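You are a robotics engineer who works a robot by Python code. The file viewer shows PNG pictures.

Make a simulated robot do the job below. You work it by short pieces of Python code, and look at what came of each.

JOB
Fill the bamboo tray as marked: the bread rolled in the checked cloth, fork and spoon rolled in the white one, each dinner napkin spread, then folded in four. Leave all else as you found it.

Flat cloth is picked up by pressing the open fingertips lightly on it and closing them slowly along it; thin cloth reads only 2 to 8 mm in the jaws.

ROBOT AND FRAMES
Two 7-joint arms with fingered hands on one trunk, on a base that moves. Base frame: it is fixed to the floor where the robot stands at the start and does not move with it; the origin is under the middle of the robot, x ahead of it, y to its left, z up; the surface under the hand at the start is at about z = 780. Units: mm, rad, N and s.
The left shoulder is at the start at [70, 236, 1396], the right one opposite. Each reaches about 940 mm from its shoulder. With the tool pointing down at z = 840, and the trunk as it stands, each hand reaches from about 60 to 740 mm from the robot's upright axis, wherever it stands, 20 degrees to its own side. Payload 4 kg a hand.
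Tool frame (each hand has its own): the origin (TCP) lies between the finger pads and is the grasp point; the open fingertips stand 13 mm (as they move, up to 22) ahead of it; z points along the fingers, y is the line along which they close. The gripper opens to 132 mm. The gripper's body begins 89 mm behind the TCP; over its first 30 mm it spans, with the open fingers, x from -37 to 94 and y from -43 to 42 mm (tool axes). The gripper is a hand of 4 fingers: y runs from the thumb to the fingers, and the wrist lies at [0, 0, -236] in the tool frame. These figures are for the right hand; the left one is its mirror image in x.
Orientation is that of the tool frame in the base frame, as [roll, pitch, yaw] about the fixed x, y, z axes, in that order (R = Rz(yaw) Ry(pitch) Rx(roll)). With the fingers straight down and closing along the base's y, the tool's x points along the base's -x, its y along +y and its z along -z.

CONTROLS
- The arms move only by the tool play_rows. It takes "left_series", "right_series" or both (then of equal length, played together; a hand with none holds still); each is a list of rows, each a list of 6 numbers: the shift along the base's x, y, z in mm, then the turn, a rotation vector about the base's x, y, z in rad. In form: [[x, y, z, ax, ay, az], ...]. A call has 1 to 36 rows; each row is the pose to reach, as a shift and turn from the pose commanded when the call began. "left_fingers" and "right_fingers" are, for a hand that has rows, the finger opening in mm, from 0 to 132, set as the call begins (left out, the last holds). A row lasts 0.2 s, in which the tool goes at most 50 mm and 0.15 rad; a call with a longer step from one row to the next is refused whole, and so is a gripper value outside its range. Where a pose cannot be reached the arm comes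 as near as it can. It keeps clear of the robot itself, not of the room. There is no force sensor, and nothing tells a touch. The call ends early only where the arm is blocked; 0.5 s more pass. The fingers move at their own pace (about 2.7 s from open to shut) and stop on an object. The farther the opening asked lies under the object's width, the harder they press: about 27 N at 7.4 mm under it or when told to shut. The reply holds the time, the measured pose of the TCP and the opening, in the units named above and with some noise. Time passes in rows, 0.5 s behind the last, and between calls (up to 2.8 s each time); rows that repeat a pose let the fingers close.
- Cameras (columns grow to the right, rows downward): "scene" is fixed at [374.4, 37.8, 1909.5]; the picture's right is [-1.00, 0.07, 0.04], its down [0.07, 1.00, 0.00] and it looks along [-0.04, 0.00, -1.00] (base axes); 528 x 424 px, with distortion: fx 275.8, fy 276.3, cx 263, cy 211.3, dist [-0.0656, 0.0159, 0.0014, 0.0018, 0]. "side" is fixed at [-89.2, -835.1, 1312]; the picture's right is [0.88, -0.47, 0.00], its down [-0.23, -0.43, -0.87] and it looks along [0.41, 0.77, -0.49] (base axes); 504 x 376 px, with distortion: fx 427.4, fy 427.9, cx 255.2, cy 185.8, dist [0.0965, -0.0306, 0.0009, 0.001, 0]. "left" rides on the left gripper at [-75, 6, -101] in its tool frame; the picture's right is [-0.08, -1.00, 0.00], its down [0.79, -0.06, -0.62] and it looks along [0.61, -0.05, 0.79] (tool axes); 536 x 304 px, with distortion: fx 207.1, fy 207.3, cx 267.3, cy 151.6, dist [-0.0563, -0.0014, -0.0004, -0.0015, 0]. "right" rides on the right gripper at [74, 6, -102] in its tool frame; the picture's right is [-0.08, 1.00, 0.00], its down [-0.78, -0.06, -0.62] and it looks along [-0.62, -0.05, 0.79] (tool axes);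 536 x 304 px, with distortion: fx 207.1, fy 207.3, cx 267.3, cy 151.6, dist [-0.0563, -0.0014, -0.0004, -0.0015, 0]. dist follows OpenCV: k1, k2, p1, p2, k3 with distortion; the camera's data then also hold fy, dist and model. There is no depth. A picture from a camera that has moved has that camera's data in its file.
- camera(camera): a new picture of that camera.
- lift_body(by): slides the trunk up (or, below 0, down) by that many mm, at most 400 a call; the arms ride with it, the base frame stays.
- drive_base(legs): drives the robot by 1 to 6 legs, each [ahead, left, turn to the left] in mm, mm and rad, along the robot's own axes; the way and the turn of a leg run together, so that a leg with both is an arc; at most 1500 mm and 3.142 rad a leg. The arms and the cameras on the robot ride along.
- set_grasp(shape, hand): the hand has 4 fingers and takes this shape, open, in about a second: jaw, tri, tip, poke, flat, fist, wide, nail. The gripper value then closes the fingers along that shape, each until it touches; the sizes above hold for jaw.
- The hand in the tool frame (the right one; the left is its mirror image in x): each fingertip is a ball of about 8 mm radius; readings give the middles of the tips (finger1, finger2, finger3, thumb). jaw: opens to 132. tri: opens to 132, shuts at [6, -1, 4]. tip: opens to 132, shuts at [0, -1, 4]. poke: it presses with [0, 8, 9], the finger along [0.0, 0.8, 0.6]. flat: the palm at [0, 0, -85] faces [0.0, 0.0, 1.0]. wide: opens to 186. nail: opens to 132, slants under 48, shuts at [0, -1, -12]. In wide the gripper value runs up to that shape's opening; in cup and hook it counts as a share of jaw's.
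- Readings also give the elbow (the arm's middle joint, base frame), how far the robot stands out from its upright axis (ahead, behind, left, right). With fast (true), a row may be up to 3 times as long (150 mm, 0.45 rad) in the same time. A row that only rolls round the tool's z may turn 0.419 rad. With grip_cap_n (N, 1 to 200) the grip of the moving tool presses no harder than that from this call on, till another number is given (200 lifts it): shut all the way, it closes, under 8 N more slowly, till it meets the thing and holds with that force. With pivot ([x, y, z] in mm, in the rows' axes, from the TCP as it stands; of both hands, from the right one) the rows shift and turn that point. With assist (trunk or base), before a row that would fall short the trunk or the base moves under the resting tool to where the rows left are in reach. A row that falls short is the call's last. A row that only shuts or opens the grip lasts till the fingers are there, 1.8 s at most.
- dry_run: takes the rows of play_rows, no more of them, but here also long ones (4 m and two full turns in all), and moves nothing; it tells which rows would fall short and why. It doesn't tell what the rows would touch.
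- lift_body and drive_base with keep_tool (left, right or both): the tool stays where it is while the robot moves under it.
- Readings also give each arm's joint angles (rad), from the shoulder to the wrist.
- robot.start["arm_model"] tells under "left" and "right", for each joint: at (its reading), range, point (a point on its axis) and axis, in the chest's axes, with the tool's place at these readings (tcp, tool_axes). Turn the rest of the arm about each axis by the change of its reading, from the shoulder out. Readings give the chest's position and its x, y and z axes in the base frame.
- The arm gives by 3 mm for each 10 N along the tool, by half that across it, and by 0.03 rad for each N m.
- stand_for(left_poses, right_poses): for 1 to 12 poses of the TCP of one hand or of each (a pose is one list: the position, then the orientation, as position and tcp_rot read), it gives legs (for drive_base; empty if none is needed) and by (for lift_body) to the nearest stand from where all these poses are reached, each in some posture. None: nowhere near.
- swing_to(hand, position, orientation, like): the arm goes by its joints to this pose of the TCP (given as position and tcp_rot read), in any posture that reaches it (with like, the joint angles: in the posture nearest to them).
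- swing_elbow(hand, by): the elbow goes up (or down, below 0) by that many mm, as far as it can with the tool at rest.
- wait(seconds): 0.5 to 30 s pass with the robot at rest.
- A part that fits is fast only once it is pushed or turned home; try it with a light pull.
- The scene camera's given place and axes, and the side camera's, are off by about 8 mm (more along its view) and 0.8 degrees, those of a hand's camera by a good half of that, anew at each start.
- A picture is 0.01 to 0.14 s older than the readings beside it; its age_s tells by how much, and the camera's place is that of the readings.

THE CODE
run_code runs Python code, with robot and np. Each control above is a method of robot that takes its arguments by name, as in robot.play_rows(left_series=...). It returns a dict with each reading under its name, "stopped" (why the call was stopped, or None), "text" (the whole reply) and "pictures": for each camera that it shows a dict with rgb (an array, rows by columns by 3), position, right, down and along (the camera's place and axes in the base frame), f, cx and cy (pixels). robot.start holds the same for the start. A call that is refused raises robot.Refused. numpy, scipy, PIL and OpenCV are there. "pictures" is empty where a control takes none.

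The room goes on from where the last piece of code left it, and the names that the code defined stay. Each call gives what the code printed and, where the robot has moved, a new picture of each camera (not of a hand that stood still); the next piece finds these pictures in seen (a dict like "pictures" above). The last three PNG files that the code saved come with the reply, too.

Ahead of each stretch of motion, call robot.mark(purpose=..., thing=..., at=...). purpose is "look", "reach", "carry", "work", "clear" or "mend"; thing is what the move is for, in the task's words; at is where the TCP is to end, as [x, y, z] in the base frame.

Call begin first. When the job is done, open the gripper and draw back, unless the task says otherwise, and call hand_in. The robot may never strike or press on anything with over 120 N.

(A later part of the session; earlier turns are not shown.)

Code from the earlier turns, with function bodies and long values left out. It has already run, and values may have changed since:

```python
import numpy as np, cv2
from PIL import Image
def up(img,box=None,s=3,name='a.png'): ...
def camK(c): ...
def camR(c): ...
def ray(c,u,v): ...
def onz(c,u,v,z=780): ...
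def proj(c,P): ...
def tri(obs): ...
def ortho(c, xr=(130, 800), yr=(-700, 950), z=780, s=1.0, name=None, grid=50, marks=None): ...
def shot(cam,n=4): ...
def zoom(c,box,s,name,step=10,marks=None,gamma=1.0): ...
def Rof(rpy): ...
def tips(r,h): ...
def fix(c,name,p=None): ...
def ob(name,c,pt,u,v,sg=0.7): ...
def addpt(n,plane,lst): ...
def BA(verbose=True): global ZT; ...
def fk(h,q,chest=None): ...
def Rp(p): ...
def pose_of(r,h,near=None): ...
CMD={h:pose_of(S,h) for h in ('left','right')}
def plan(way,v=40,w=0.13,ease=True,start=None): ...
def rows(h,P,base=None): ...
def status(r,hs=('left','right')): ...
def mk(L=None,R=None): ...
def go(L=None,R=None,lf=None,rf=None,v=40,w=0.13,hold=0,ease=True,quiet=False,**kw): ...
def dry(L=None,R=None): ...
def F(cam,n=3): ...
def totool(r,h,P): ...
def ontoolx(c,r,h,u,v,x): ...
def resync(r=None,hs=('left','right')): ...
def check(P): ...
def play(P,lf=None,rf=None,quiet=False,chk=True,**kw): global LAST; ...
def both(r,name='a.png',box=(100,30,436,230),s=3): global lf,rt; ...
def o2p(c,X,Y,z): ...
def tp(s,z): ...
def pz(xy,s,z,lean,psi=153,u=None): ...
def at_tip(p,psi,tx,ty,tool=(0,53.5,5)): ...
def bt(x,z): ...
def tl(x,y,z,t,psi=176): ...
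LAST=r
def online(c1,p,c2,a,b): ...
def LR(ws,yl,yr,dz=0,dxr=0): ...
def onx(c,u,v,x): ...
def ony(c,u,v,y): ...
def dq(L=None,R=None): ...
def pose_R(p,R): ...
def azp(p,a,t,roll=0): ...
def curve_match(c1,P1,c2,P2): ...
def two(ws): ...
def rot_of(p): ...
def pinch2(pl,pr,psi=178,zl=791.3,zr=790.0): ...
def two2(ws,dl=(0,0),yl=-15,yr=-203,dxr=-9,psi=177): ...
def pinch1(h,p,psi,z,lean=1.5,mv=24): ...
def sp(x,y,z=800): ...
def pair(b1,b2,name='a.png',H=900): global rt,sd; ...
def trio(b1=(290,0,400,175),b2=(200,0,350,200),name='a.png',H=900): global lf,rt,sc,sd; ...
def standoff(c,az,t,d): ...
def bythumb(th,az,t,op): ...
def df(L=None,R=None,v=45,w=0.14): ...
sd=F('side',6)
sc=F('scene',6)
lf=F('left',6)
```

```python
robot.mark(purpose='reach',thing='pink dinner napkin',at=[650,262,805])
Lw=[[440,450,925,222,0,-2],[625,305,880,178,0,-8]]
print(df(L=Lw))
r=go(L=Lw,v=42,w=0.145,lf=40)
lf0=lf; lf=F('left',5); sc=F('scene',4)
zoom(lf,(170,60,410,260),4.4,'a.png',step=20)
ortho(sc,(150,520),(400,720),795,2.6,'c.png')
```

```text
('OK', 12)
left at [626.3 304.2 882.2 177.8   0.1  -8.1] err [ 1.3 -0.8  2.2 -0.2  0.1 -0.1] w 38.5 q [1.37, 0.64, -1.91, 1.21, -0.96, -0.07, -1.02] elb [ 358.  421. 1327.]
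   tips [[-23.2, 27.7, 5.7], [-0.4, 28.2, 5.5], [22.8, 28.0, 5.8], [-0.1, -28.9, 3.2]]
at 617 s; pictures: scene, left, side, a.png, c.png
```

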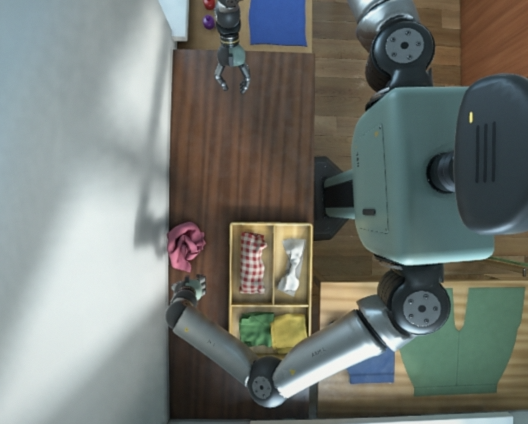

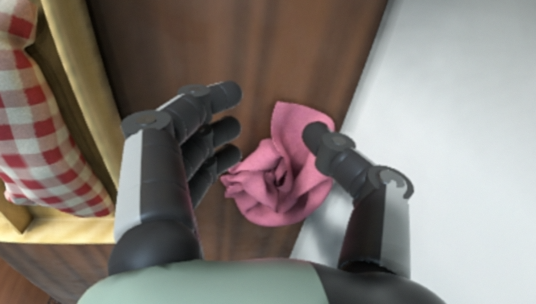

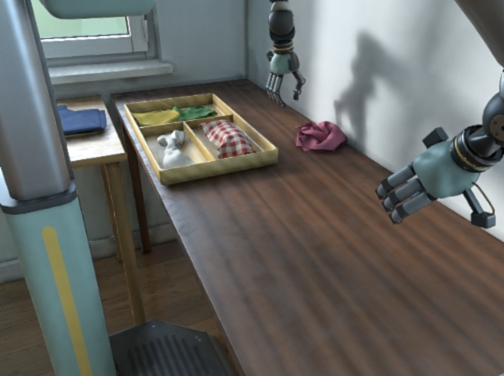

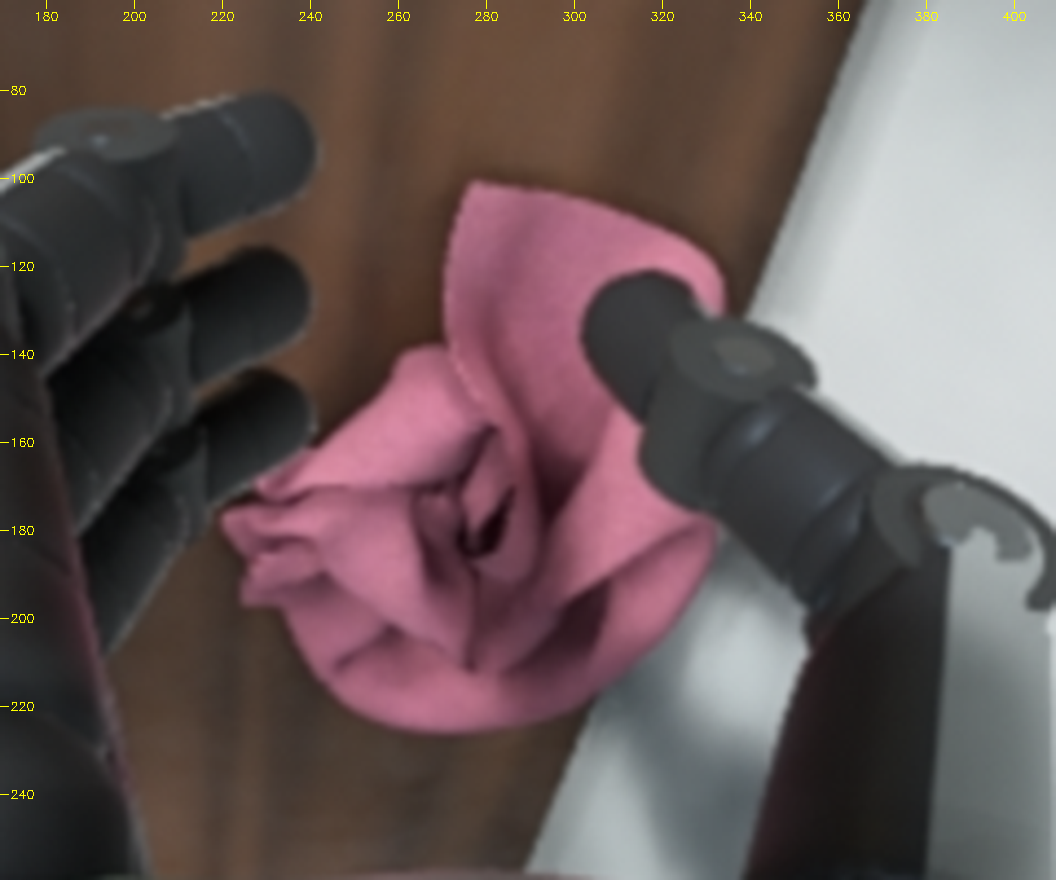

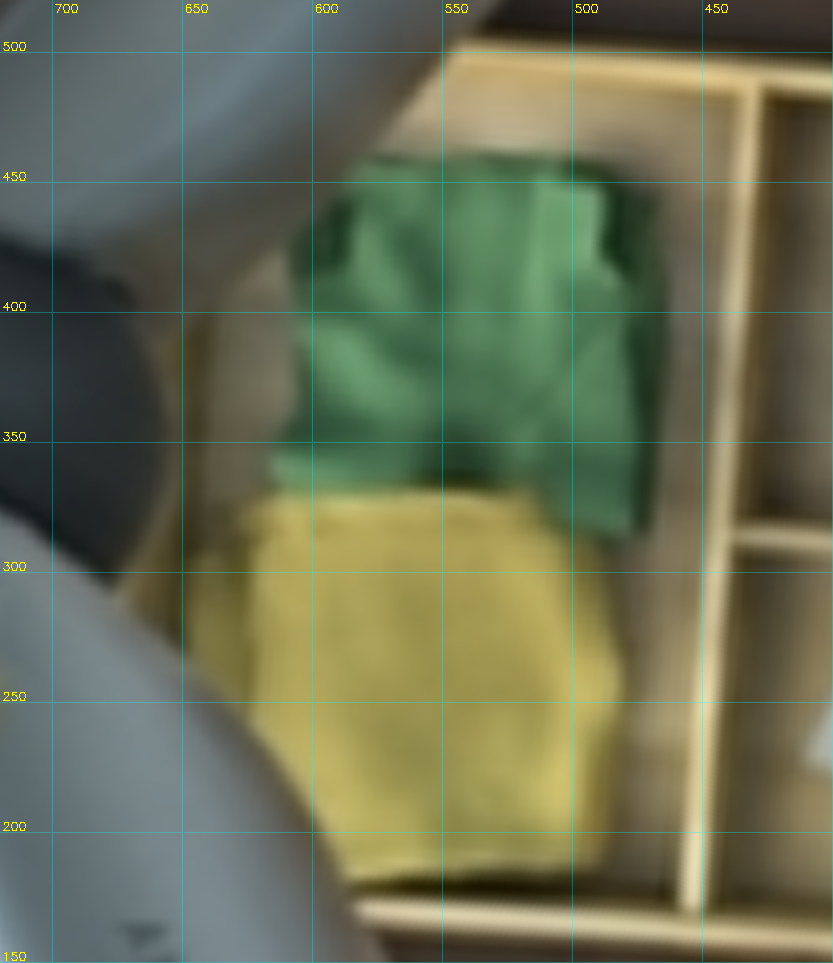

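```python
sd=F('side',5)
print('corner',tri([(lf,276.5,100.5),(sd,294.7,126.5)]),tri([(lf,276.5,100.5),(sc,*sp(646,283))]))
print('near hem',curve_match(lf,[(272.5,110),(270.5,122),(271,135),(276,146),(283,158)],sd,[(294.7,126.5),(299,126),(303,124.5),(307,122.8),(311,122),(314,122.5)]))
print('near hem via scene',curve_match(lf,[(272.5,110),(270.5,122),(271,135),(276,146),(283,158)],sc,[sp(646,283),sp(640,270),sp(638,255),sp(643,243),sp(655,234),sp(663,225),sp(660,212)]))
print('far hem via scene',curve_match(lf,[(290,102),(305,106),(320,112),(331,119)],sc,[sp(646,283),sp(665,274),sp(690,267),sp(710,259),sp(720,252)]))
zoom(lf,(255,90,345,180),10,'a.png',step=10)
rt=F('right',4); 
```

```text
corner (array([647.7, 286.1, 787.1]), [0.5387665853726865, 0.5387665853727945]) (array([648.6, 285.8, 787.2]), [0.4649450499701143, 0.4649450499700296])
near hem [(array([644., 277., 791.]), 0.0), (array([642., 265., 796.]), 0.1), (array([642., 252., 802.]), 0.1), (array([647., 242., 809.]), 0.1), (array([655., 231., 817.]), 0.1)]
near hem via scene [(array([651., 258., 755.]), 0.0), (array([640., 271., 806.]), 0.0), (array([636., 272., 831.]), 0.0), (array([649., 238., 803.]), 0.1), (array([656., 227., 813.]), 0.0)]
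far hem via scene [(array([665., 281., 780.]), 0.0), (array([684., 275., 779.]), 0.1), (array([703., 268., 781.]), 0.0), (array([717., 260., 784.]), 0.0)]
at 617 s; pictures: a.png
```

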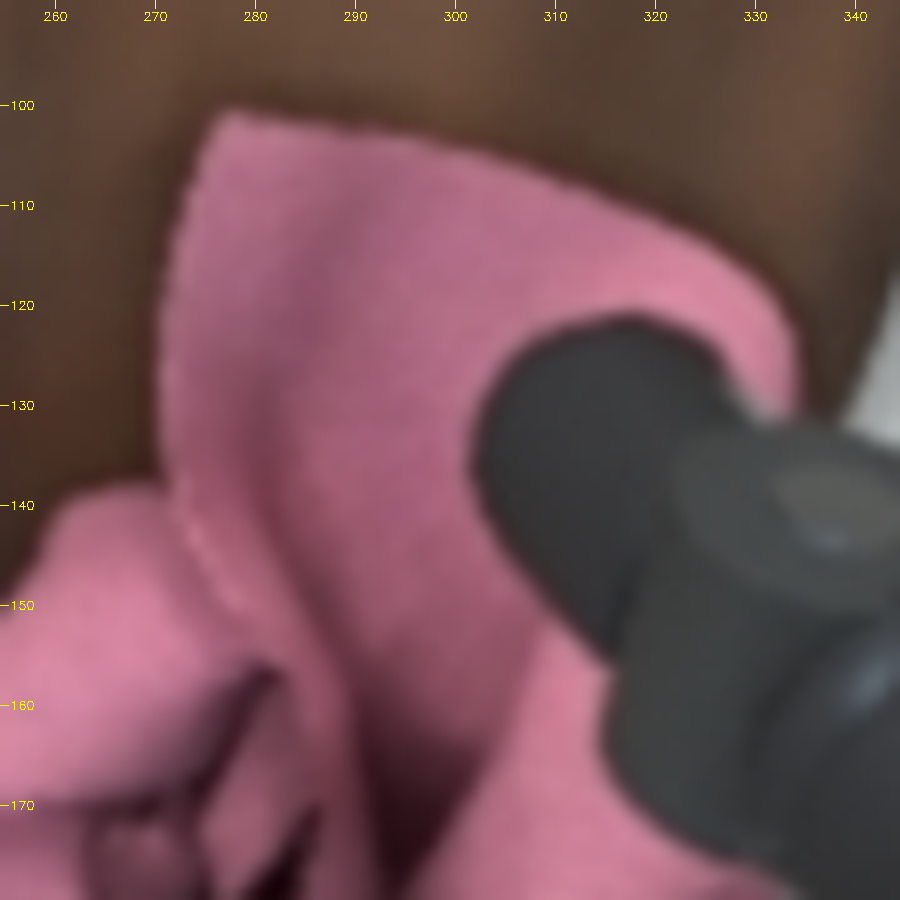

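```python
print('wall',[np.round(onz(lf,*p,780.4))[:2].tolist() for p in [(363,66),(340,130),(296,243)]])
print('knuckle out',np.round(ony(sd,389,123,-207))[0]-496)
print('next fold',tri([(lf,265,138),(sc,*sp(646,232))]), tri([(lf,259,146),(sc,*sp(632,229))]))
print(df(L=[[640,272,825,178,0,-2],[644,264,793,178,0,1],[652,264,793,178,0,1]]))
```

```text
wall [[740.0, 322.0], [735.0, 242.0], [717.0, -38.0]]
knuckle out 61.0
next fold (array([644. , 235. , 784.4]), [5.654791536074201, 5.654791536074188]) (array([632. , 230.4, 792.5]), [1.6879626014078657, 1.687962601407695])
('OK', 3)
at 617 s; pictures: scene, side
```

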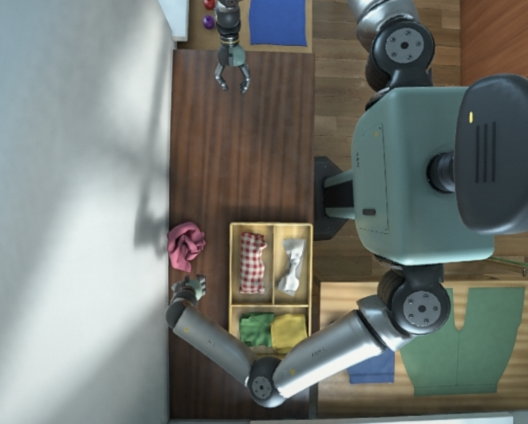

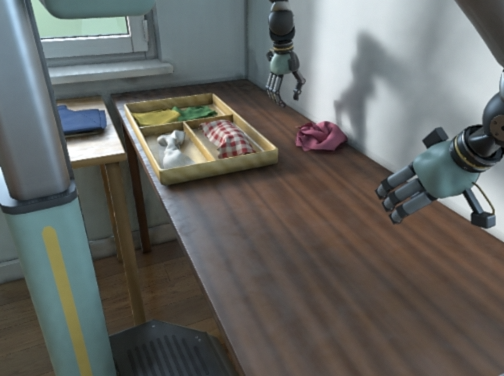

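```python
r=go(L=[[640,272,830,178,0,-2],[644,265,803,178,0,1],[644,265,793.3,178,0,1]],v=[22,14,6],lf=32); print(np.round(tips(r,'left'),1))
lf=F('left',3); a=zoom(lf,(190,50,370,200),4,None,step=20)
r=go(L=[[652,265,793.3,178,0,1]],lf=0,v=2.5,ease=False,hold=3,grip_cap_n=7.5); print(np.round(tips(r,'left'),1))
lf=F('left',3); b=zoom(lf,(190,50,370,200),4,None,step=20)
Image.fromarray(np.hstack([a,b])).save('a.png')
```

```text
left at [648.3 263.9 794.3 177.9   0.1   0.7] err [ 4.3 -1.1  1.  -0.1  0.1 -0.3] w 32.1 q [1.17, 0.08, -2.33, 0.29, -0.87, 0.56, -1.04] elb [ 383.  239. 1242.]
   tips [[-23.3, 24.0, 4.6], [0.1, 24.7, 5.4], [24.0, 24.2, 4.2], [-0.2, -24.4, 2.9]]
[[625.1 288.1 790. ]
 [623.5 264.7 789.2]
 [623.2 240.8 790.4]
 [672.7 263.2 791.1]]
left at [656.7 263.4 794.7 177.9   0.1   0.7] err [ 4.7 -1.6  1.4 -0.1  0.1 -0.3] w 0.0 q [1.16, 0.05, -2.52, 0.25, -0.74, 0.7, -0.89] elb [ 377.  236. 1234.]
   tips [[-22.7, 0.7, 6.3], [0.6, 9.3, 7.4], [22.5, 4.4, 5.7], [-0.8, -9.9, 3.8]]
[[656.8 286.1 788.4]
 [647.3 263.2 787.4]
 [651.4 241.1 789. ]
 [666.6 263.8 790.8]]
at 622 s; pictures: scene, left, side, a.png
```

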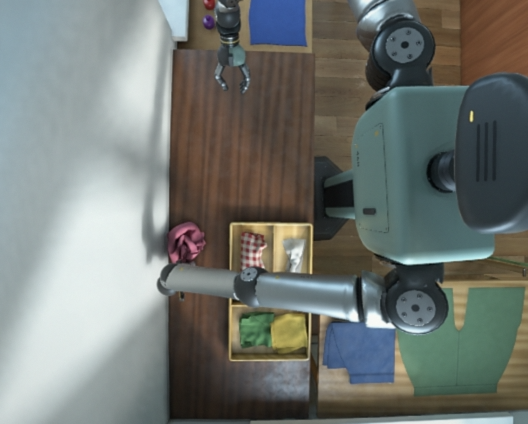

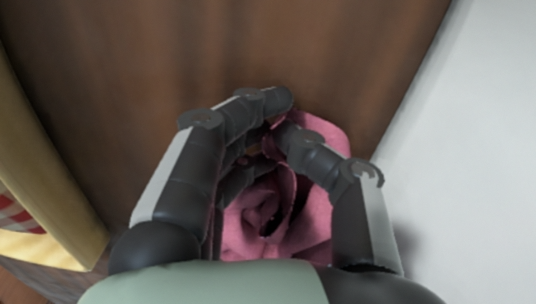

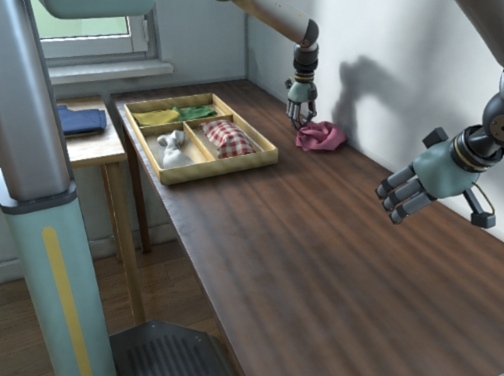

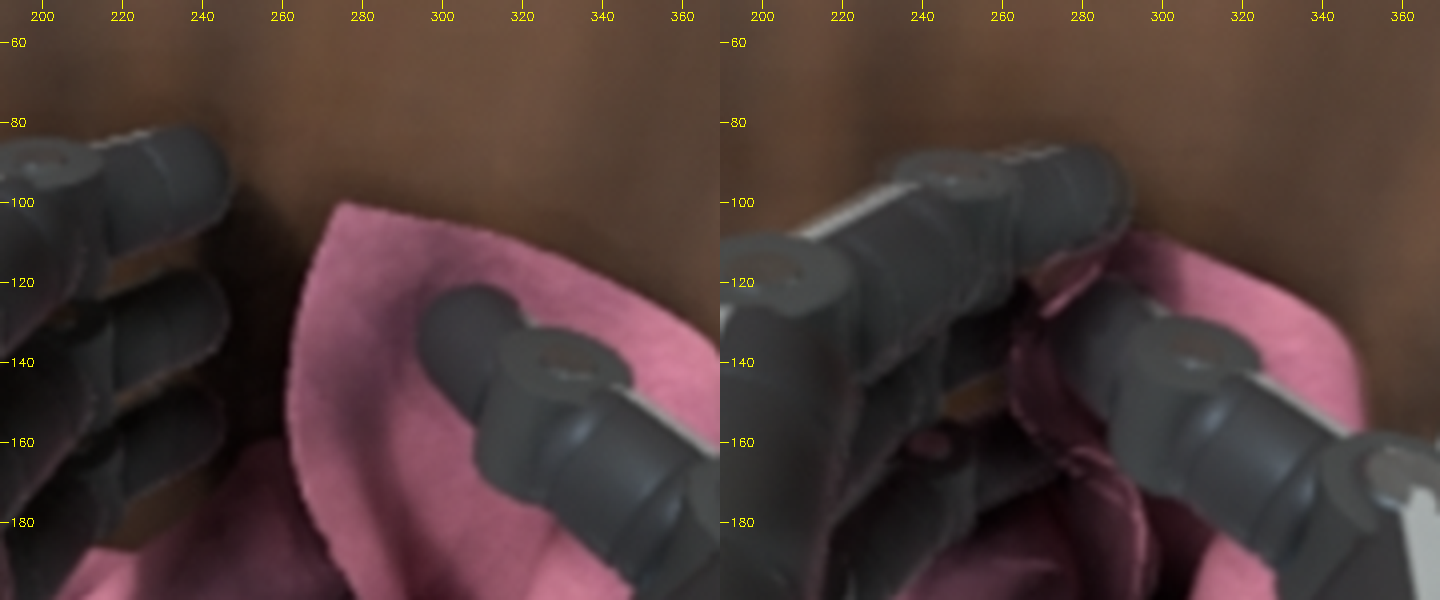

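```python
Lw=[[646,262,850,178,-2,-5],[618,235,1000,178,-12,-6],[570,130,1170,179,-24,-2],[520,-30,1255,180,-30,0]]
R0=list(CMD['right'])
Rw=[R0,R0,[440,-360,960,180,55,0],[480,-290,1000,180,80,0]]
print(df(L=Lw,R=Rw))
robot.mark(purpose='carry',thing='pink dinner napkin',at=[520,-30,1255])
r=go(L=Lw,R=Rw,v=[16,30,34,26])
```

```text
('OK', 14)
left at [ 522.1  -30.7 1254.4  179.9  -29.7    0.1] err [ 2.1 -0.7 -0.6 -0.1  0.3  0.1] w 0.0 q [1.8, 0.5, -1.47, 1.74, -1.22, 0.37, -0.18] elb [ 383.  376. 1473.]
   tips [[-22.7, -2.8, 3.8], [0.6, 9.3, 7.4], [23.7, -0.2, 4.6], [-0.5, -8.5, 2.9]]
right at [ 480.3 -289.1  999.7  180.4   79.7    0. ] err [ 0.3  0.9 -0.3  0.4 -0.3  0. ] w 38.8 q [0.95, 1.09, -1.6, 1.21, -0.52, 1.31, -1.17] elb [ 223. -530. 1286.]
   tips [[23.3, 27.8, 5.1], [-0.3, 28.4, 4.9], [-22.7, 28.5, 5.4], [0.1, -29.1, 4.3]]
at 627 s; pictures: scene, right, left, side
```

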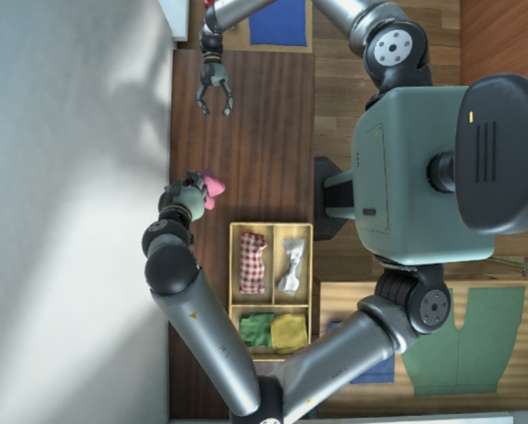

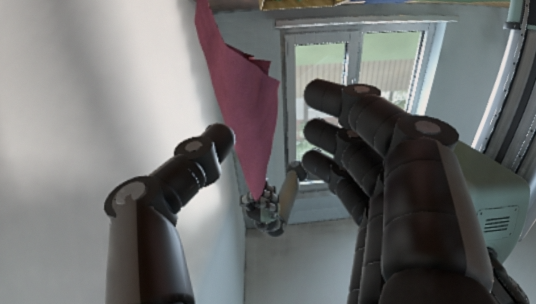

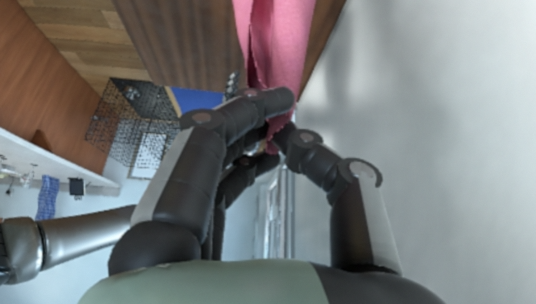

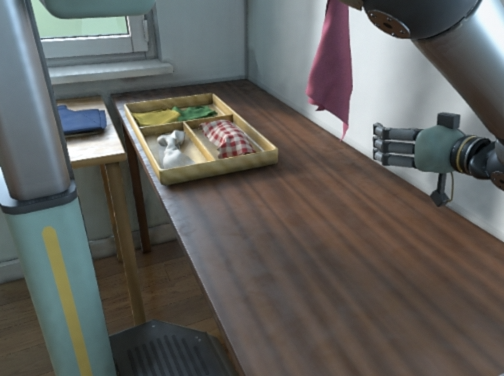

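```python
def quad(b1,b2,b3,b4,H=800):
    global sd,lf,sc,rt
    sd=F('side',1); lf=F('left',1); sc=F('scene',1); rt=F('right',1)
    a=zoom(sd,b1,H/(b1[3]-b1[1]),None,step=10,gamma=.85); b=zoom(rt,b2,H/(b2[3]-b2[1]),None,step=20,gamma=.8)
    h=min(a.shape[0],b.shape[0]); Image.fromarray(np.hstack([a[:h],b[:h]])).save('a.png')
    a=zoom(lf,b3,H/(b3[3]-b3[1]),None,step=20,gamma=.8); b=zoom(sc,b4,H/(b4[3]-b4[1]),None,step=10)
    h=min(a.shape[0],b.shape[0]); Image.fromarray(np.hstack([a[:h],b[:h]])).save('b.png')
quad((290,0,400,150),(160,40,340,270),(190,0,370,210),(165,130,240,220))
```

```text
at 630 s; pictures: a.png, b.png
```

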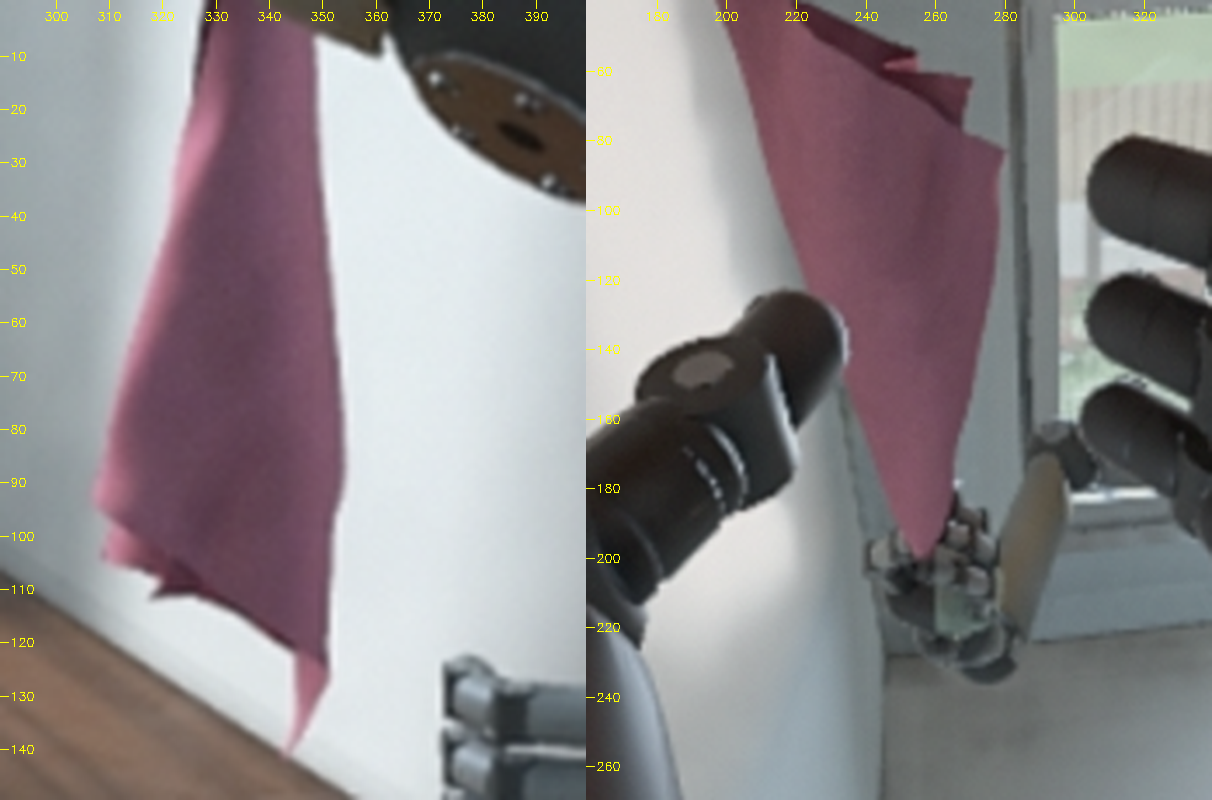

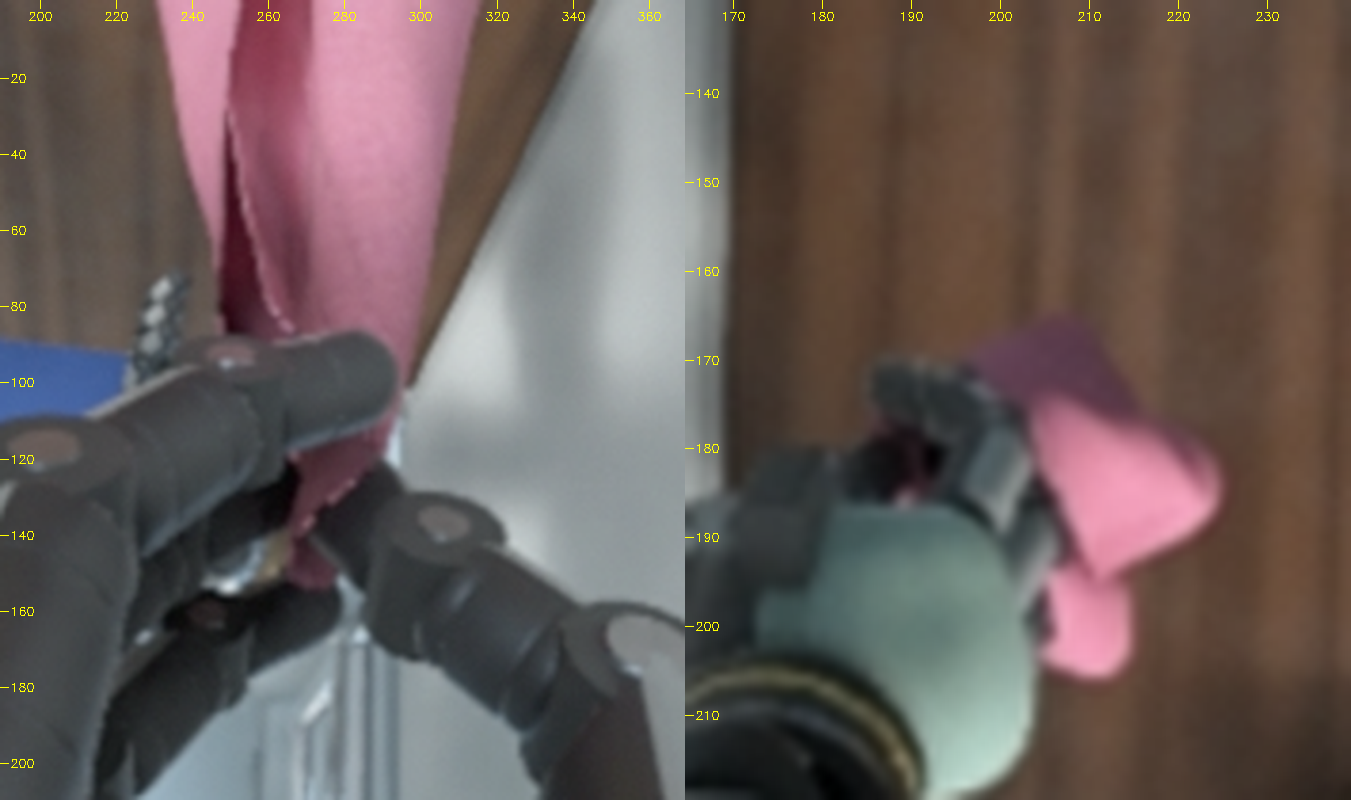

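```python
Lw=[[520,-30,1255,70,-28,0]]; Rw=[azp((455,-215,1015),-22,84)]
print(df(L=Lw,R=Rw))
robot.mark(purpose='reach',thing='side corner of the pink dinner napkin',at=[520,-60,1030])
r=go(L=Lw,R=Rw,v=20,w=0.12)
```

```text
('OK', 14)
left at [ 519.   -30.7 1254.8   70.1  -28.1   -0. ] err [-1.  -0.7 -0.2  0.1 -0.1 -0. ] w 0.0 q [2.0, 0.48, -1.73, 1.77, -1.01, 0.47, -2.0] elb [ 367.  370. 1527.]
   tips [[-22.7, -2.8, 3.8], [0.6, 9.3, 7.4], [23.7, -0.2, 4.6], [-0.3, -7.5, 3.3]]
right at [ 455.4 -214.9 1016.5  158.2   77.7  -31.8] err [ 0.4  0.1  1.5  0.2 -0.2 -0.3] w 38.8 q [0.31, 1.27, -1.15, 1.75, 0.14, 0.78, -0.74] elb [ 121. -560. 1272.]
   tips [[23.3, 27.8, 5.1], [-0.3, 28.4, 4.9], [-22.7, 28.5, 5.4], [0.1, -29.1, 4.3]]
at 635 s; pictures: scene, right, left, side
```

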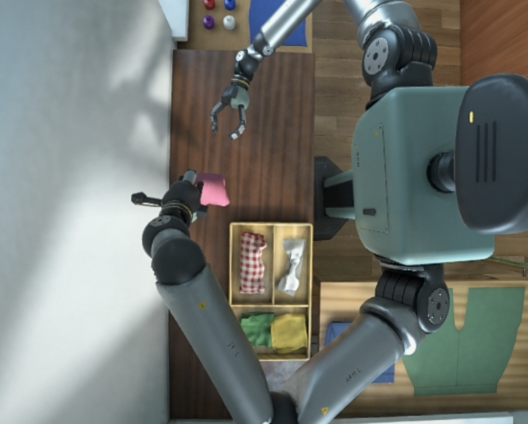

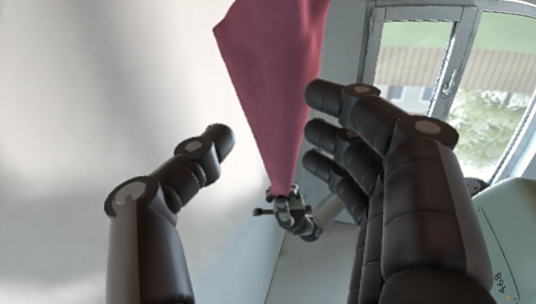

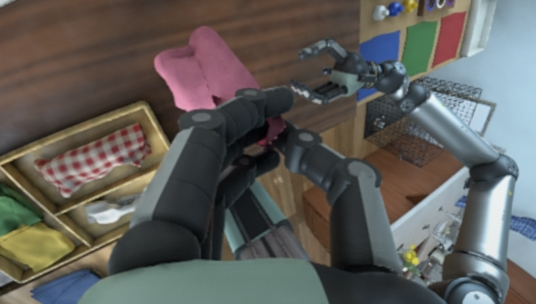

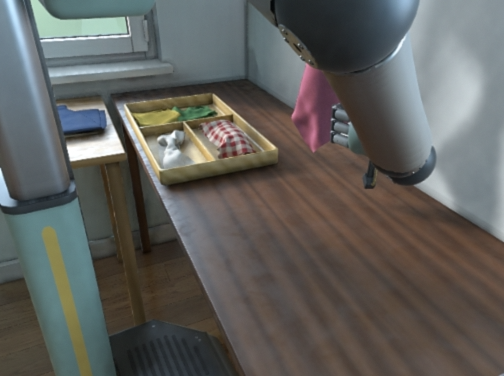

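```python
quad((280,0,390,150),(180,0,350,240),(180,0,380,210),(165,140,240,230))
```

```text
at 638 s; pictures: a.png, b.png
```

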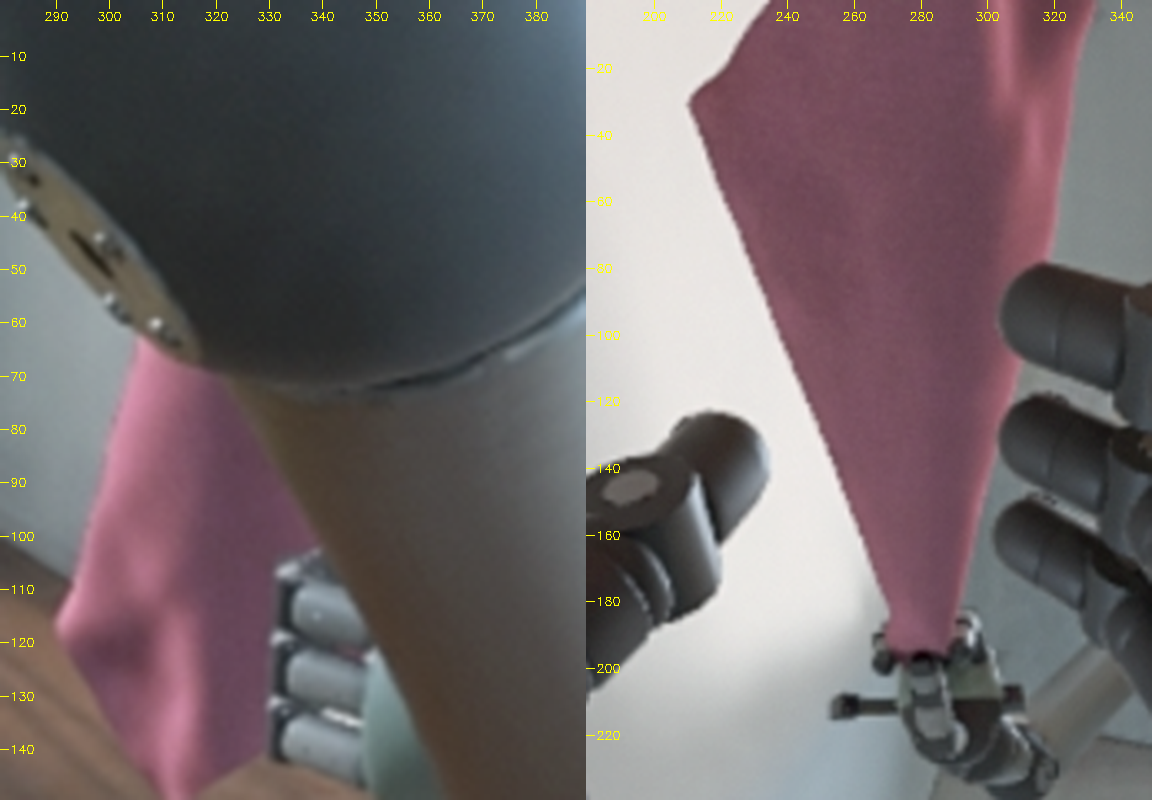

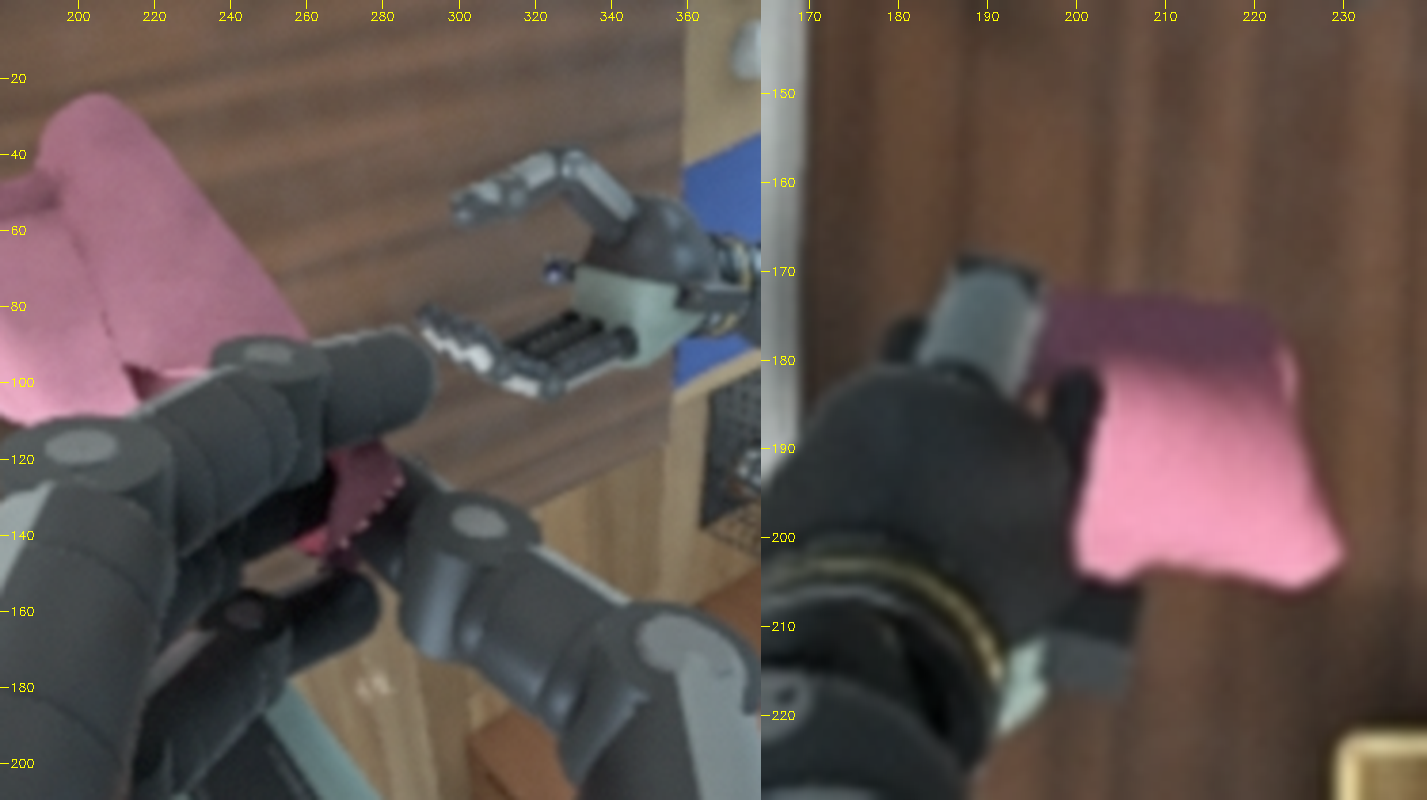

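```python
La=[[520,-30,1255,205,-35,0]]; Ra=[[480,-255,1005,180,82,0]]
Lb=[[520,-30,1255,335,-45,0]]
print(df(L=La,R=Ra))
print(np.round(LAST['left_joint angles'],2), LAST["left joints allow a turn about the tool's z of"])
robot.mark(purpose='mend',thing='side corner of the pink dinner napkin',at=[520,-30,1255])
r=go(L=La,R=Ra,v=20,w=0.145,ease=False)
print(df(L=Lb))
r=go(L=Lb,v=20,w=0.14)
```

```text
('OK', 17)
[ 2.   0.5 -1.7  1.8 -1.   0.5 -2. ] [1.396, -5.061]
left at [ 520.6  -28.8 1255.3  205.   -35.1    0.1] err [ 0.6  1.2  0.3  0.  -0.1  0.1] w 0.0 q [1.71, 0.56, -1.38, 1.79, -1.2, 0.34, 0.24] elb [ 376.  394. 1445.]
   tips [[-22.7, -2.8, 3.8], [0.6, 9.3, 7.4], [23.7, -0.2, 4.6], [-0.3, -5.9, 2.3]]
right at [ 479.4 -254.7 1006.3  180.    81.8   -0.3] err [-0.6  0.3  1.3  0.  -0.2 -0.3] w 38.8 q [0.87, 1.1, -1.5, 1.3, -0.47, 1.24, -1.1] elb [ 210. -527. 1278.]
   tips [[23.3, 27.8, 5.1], [-0.3, 28.4, 4.9], [-22.7, 28.5, 5.4], [0.1, -29.1, 4.3]]
('OK', 17)
left at [ 520.5  -29.  1253.9  335.   -44.9    0. ] err [ 0.5  1.  -1.1  0.   0.1  0. ] w 0.0 q [1.42, 0.61, -1.07, 1.82, -1.26, 0.25, 2.4] elb [ 370.  413. 1368.]
   tips [[-22.7, -2.8, 3.8], [0.6, 9.3, 7.4], [23.7, -0.2, 4.6], [0.3, -5.6, 2.4]]
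at 647 s; pictures: scene, right, left, side
```

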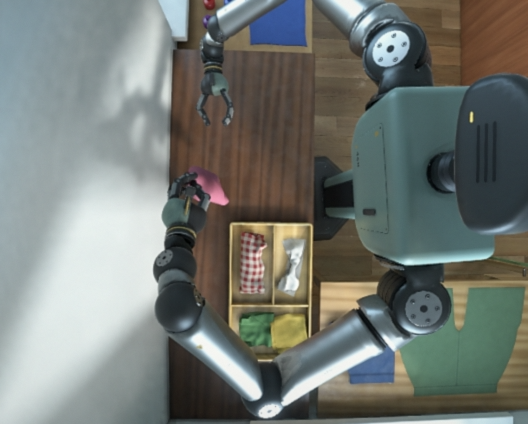

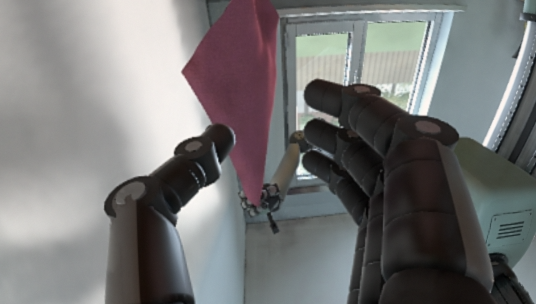

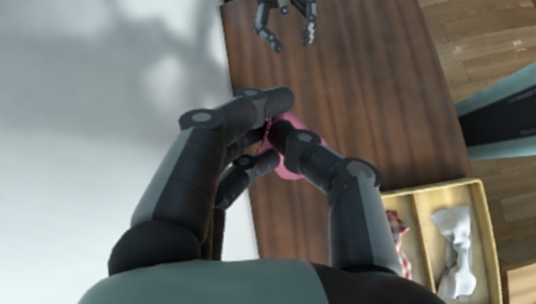

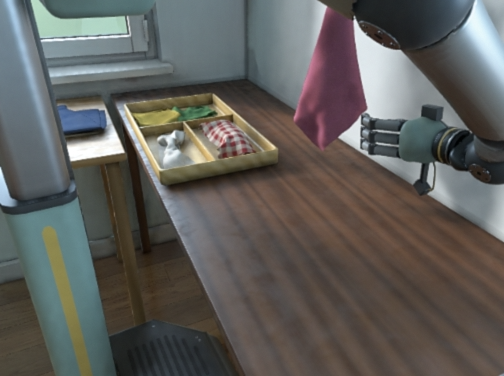

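```python
quad((280,0,390,160),(170,0,350,240),(150,40,400,300),(160,130,240,230))
```

```text
at 651 s; pictures: a.png, b.png
```

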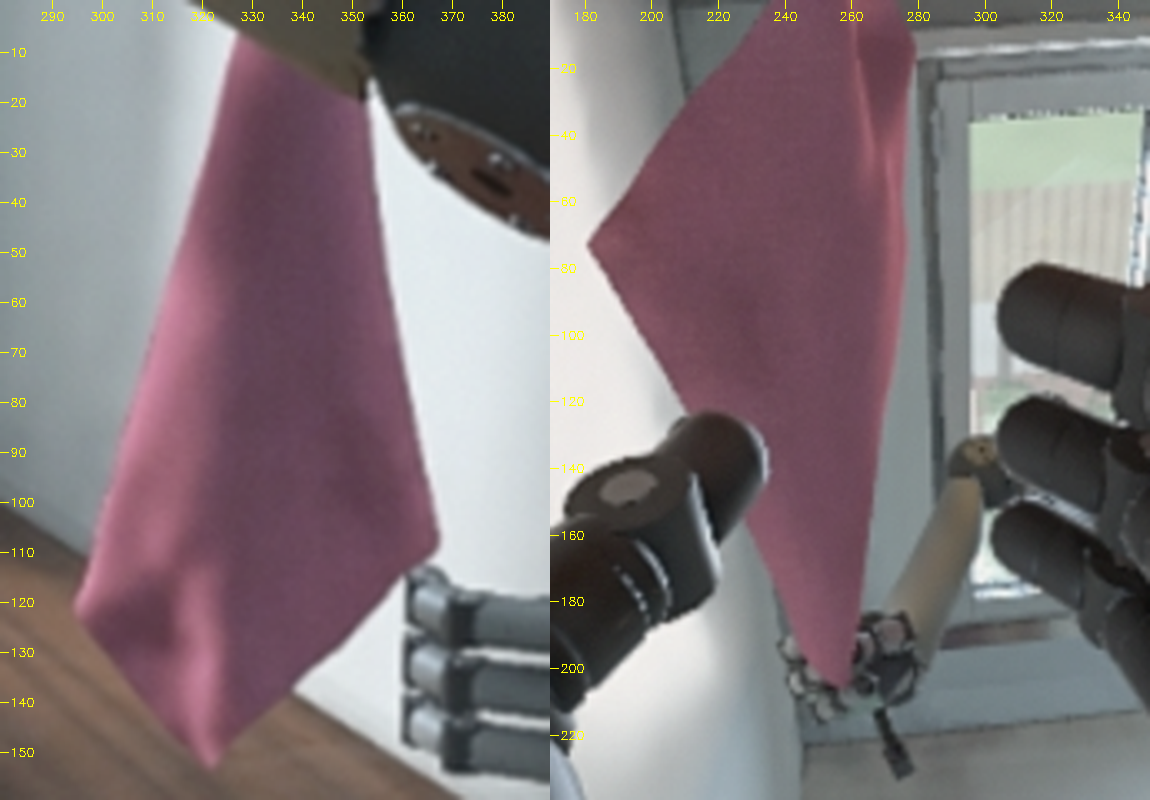

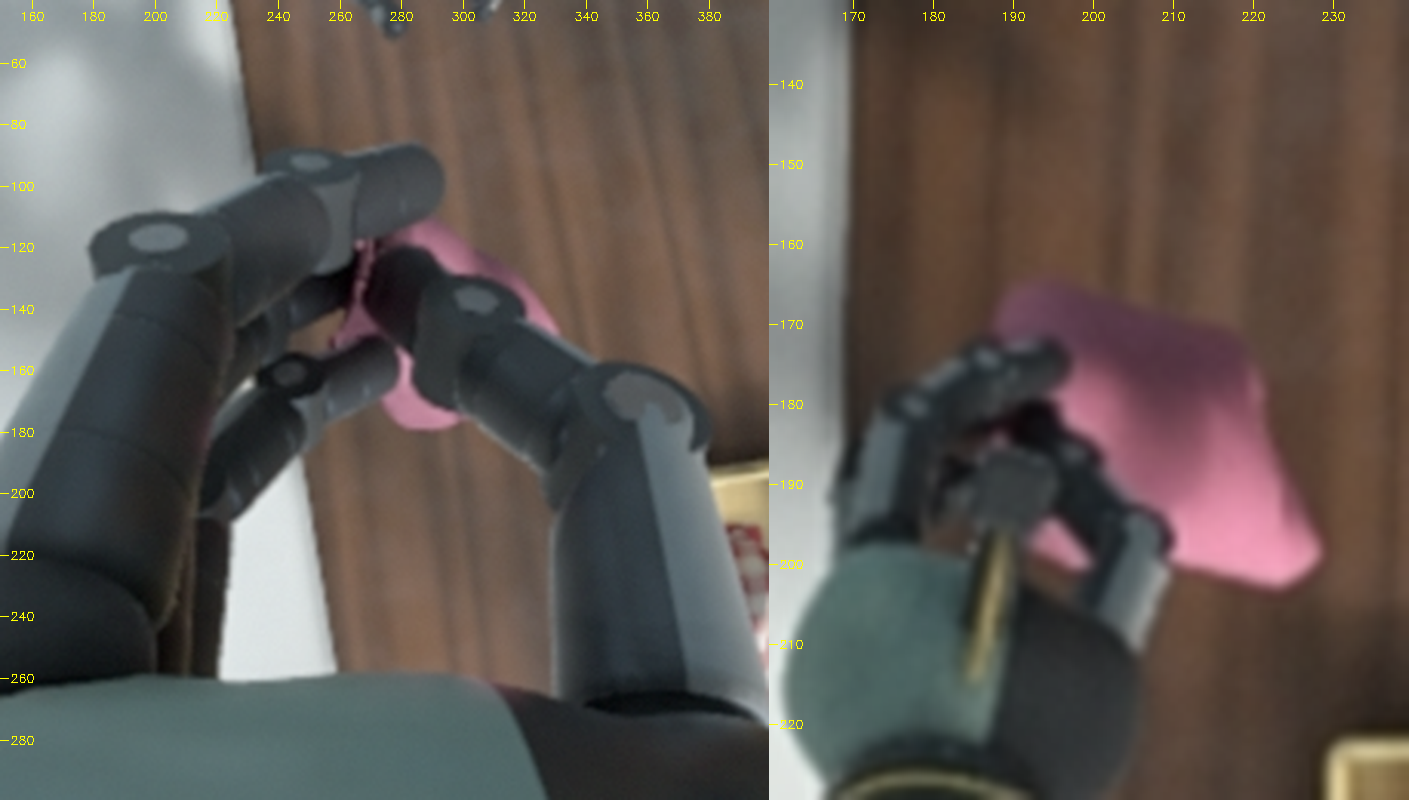

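```python
for p in ([520,-30,1225,310,-25,0],[520,-30,1225,305,-18,0],[520,-30,1210,305,-10,0]): print(p,df(L=[p]))
```

```text
[520, -30, 1225, 310, -25, 0] ('OK', 4)
[520, -30, 1225, 305, -18, 0] ('OK', 6)
[520, -30, 1210, 305, -10, 0] ('OK', 6)
at 651 s; pictures: scene, side
```

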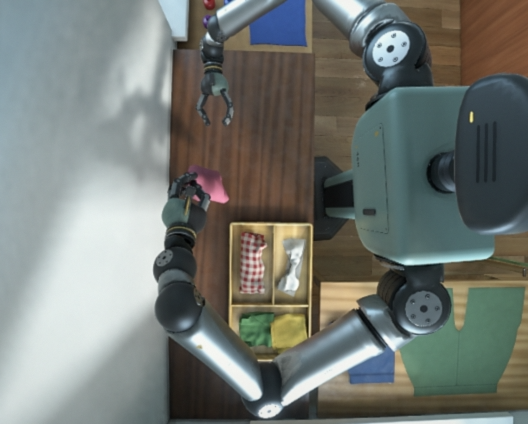

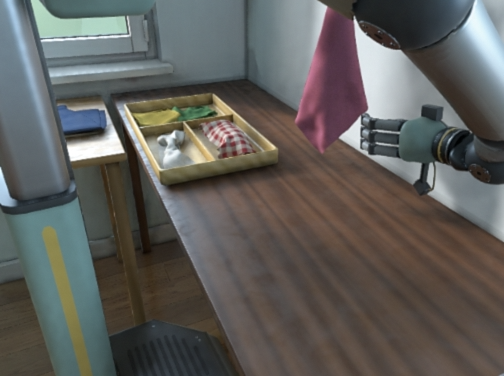

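```python
r=go(L=[[520,-30,1222,322,-15,0]],R=[[480,-245,965,180,80,0]],v=14,w=0.09)
```

```text
left at [ 518.6  -29.2 1221.9  321.8  -14.8   -0. ] err [-1.4  0.8 -0.1 -0.2  0.2 -0. ] w 0.0 q [1.98, 0.31, -1.72, 1.67, -1.23, 0.42, 2.36] elb [ 386.  311. 1529.]
   tips [[-22.7, -2.8, 3.8], [0.6, 9.3, 7.4], [23.7, -0.2, 4.6], [0.3, -5.6, 2.4]]
right at [ 479.  -245.9  966.6  180.3   80.2   -0.2] err [-1.  -0.9  1.6  0.3  0.2 -0.2] w 38.8 q [0.85, 1.02, -1.54, 1.22, -0.44, 1.23, -1.14] elb [ 230. -516. 1258.]
   tips [[23.3, 27.8, 5.1], [-0.3, 28.4, 4.9], [-22.7, 28.5, 5.4], [0.1, -29.1, 4.3]]
at 653 s; pictures: scene, right, left, side
```

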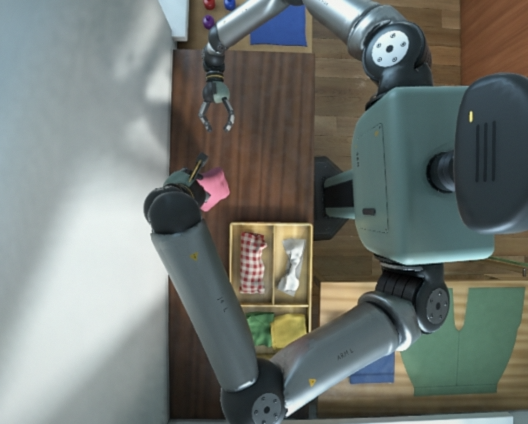

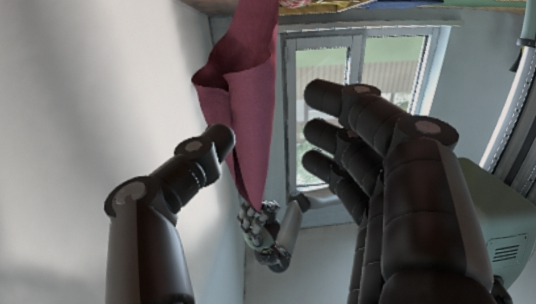

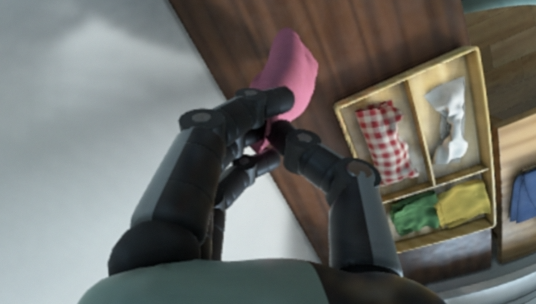

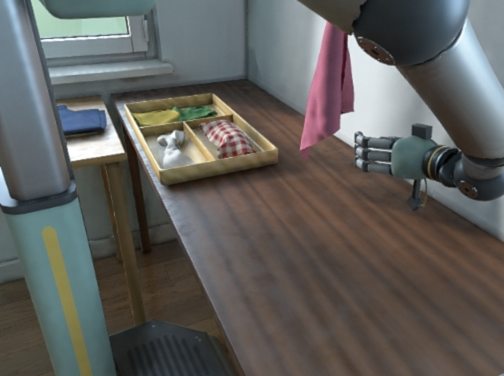

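```python
quad((280,10,390,180),(170,0,350,240),(150,40,400,300),(160,130,240,230))
```

```text
at 655 s; pictures: a.png, b.png
```

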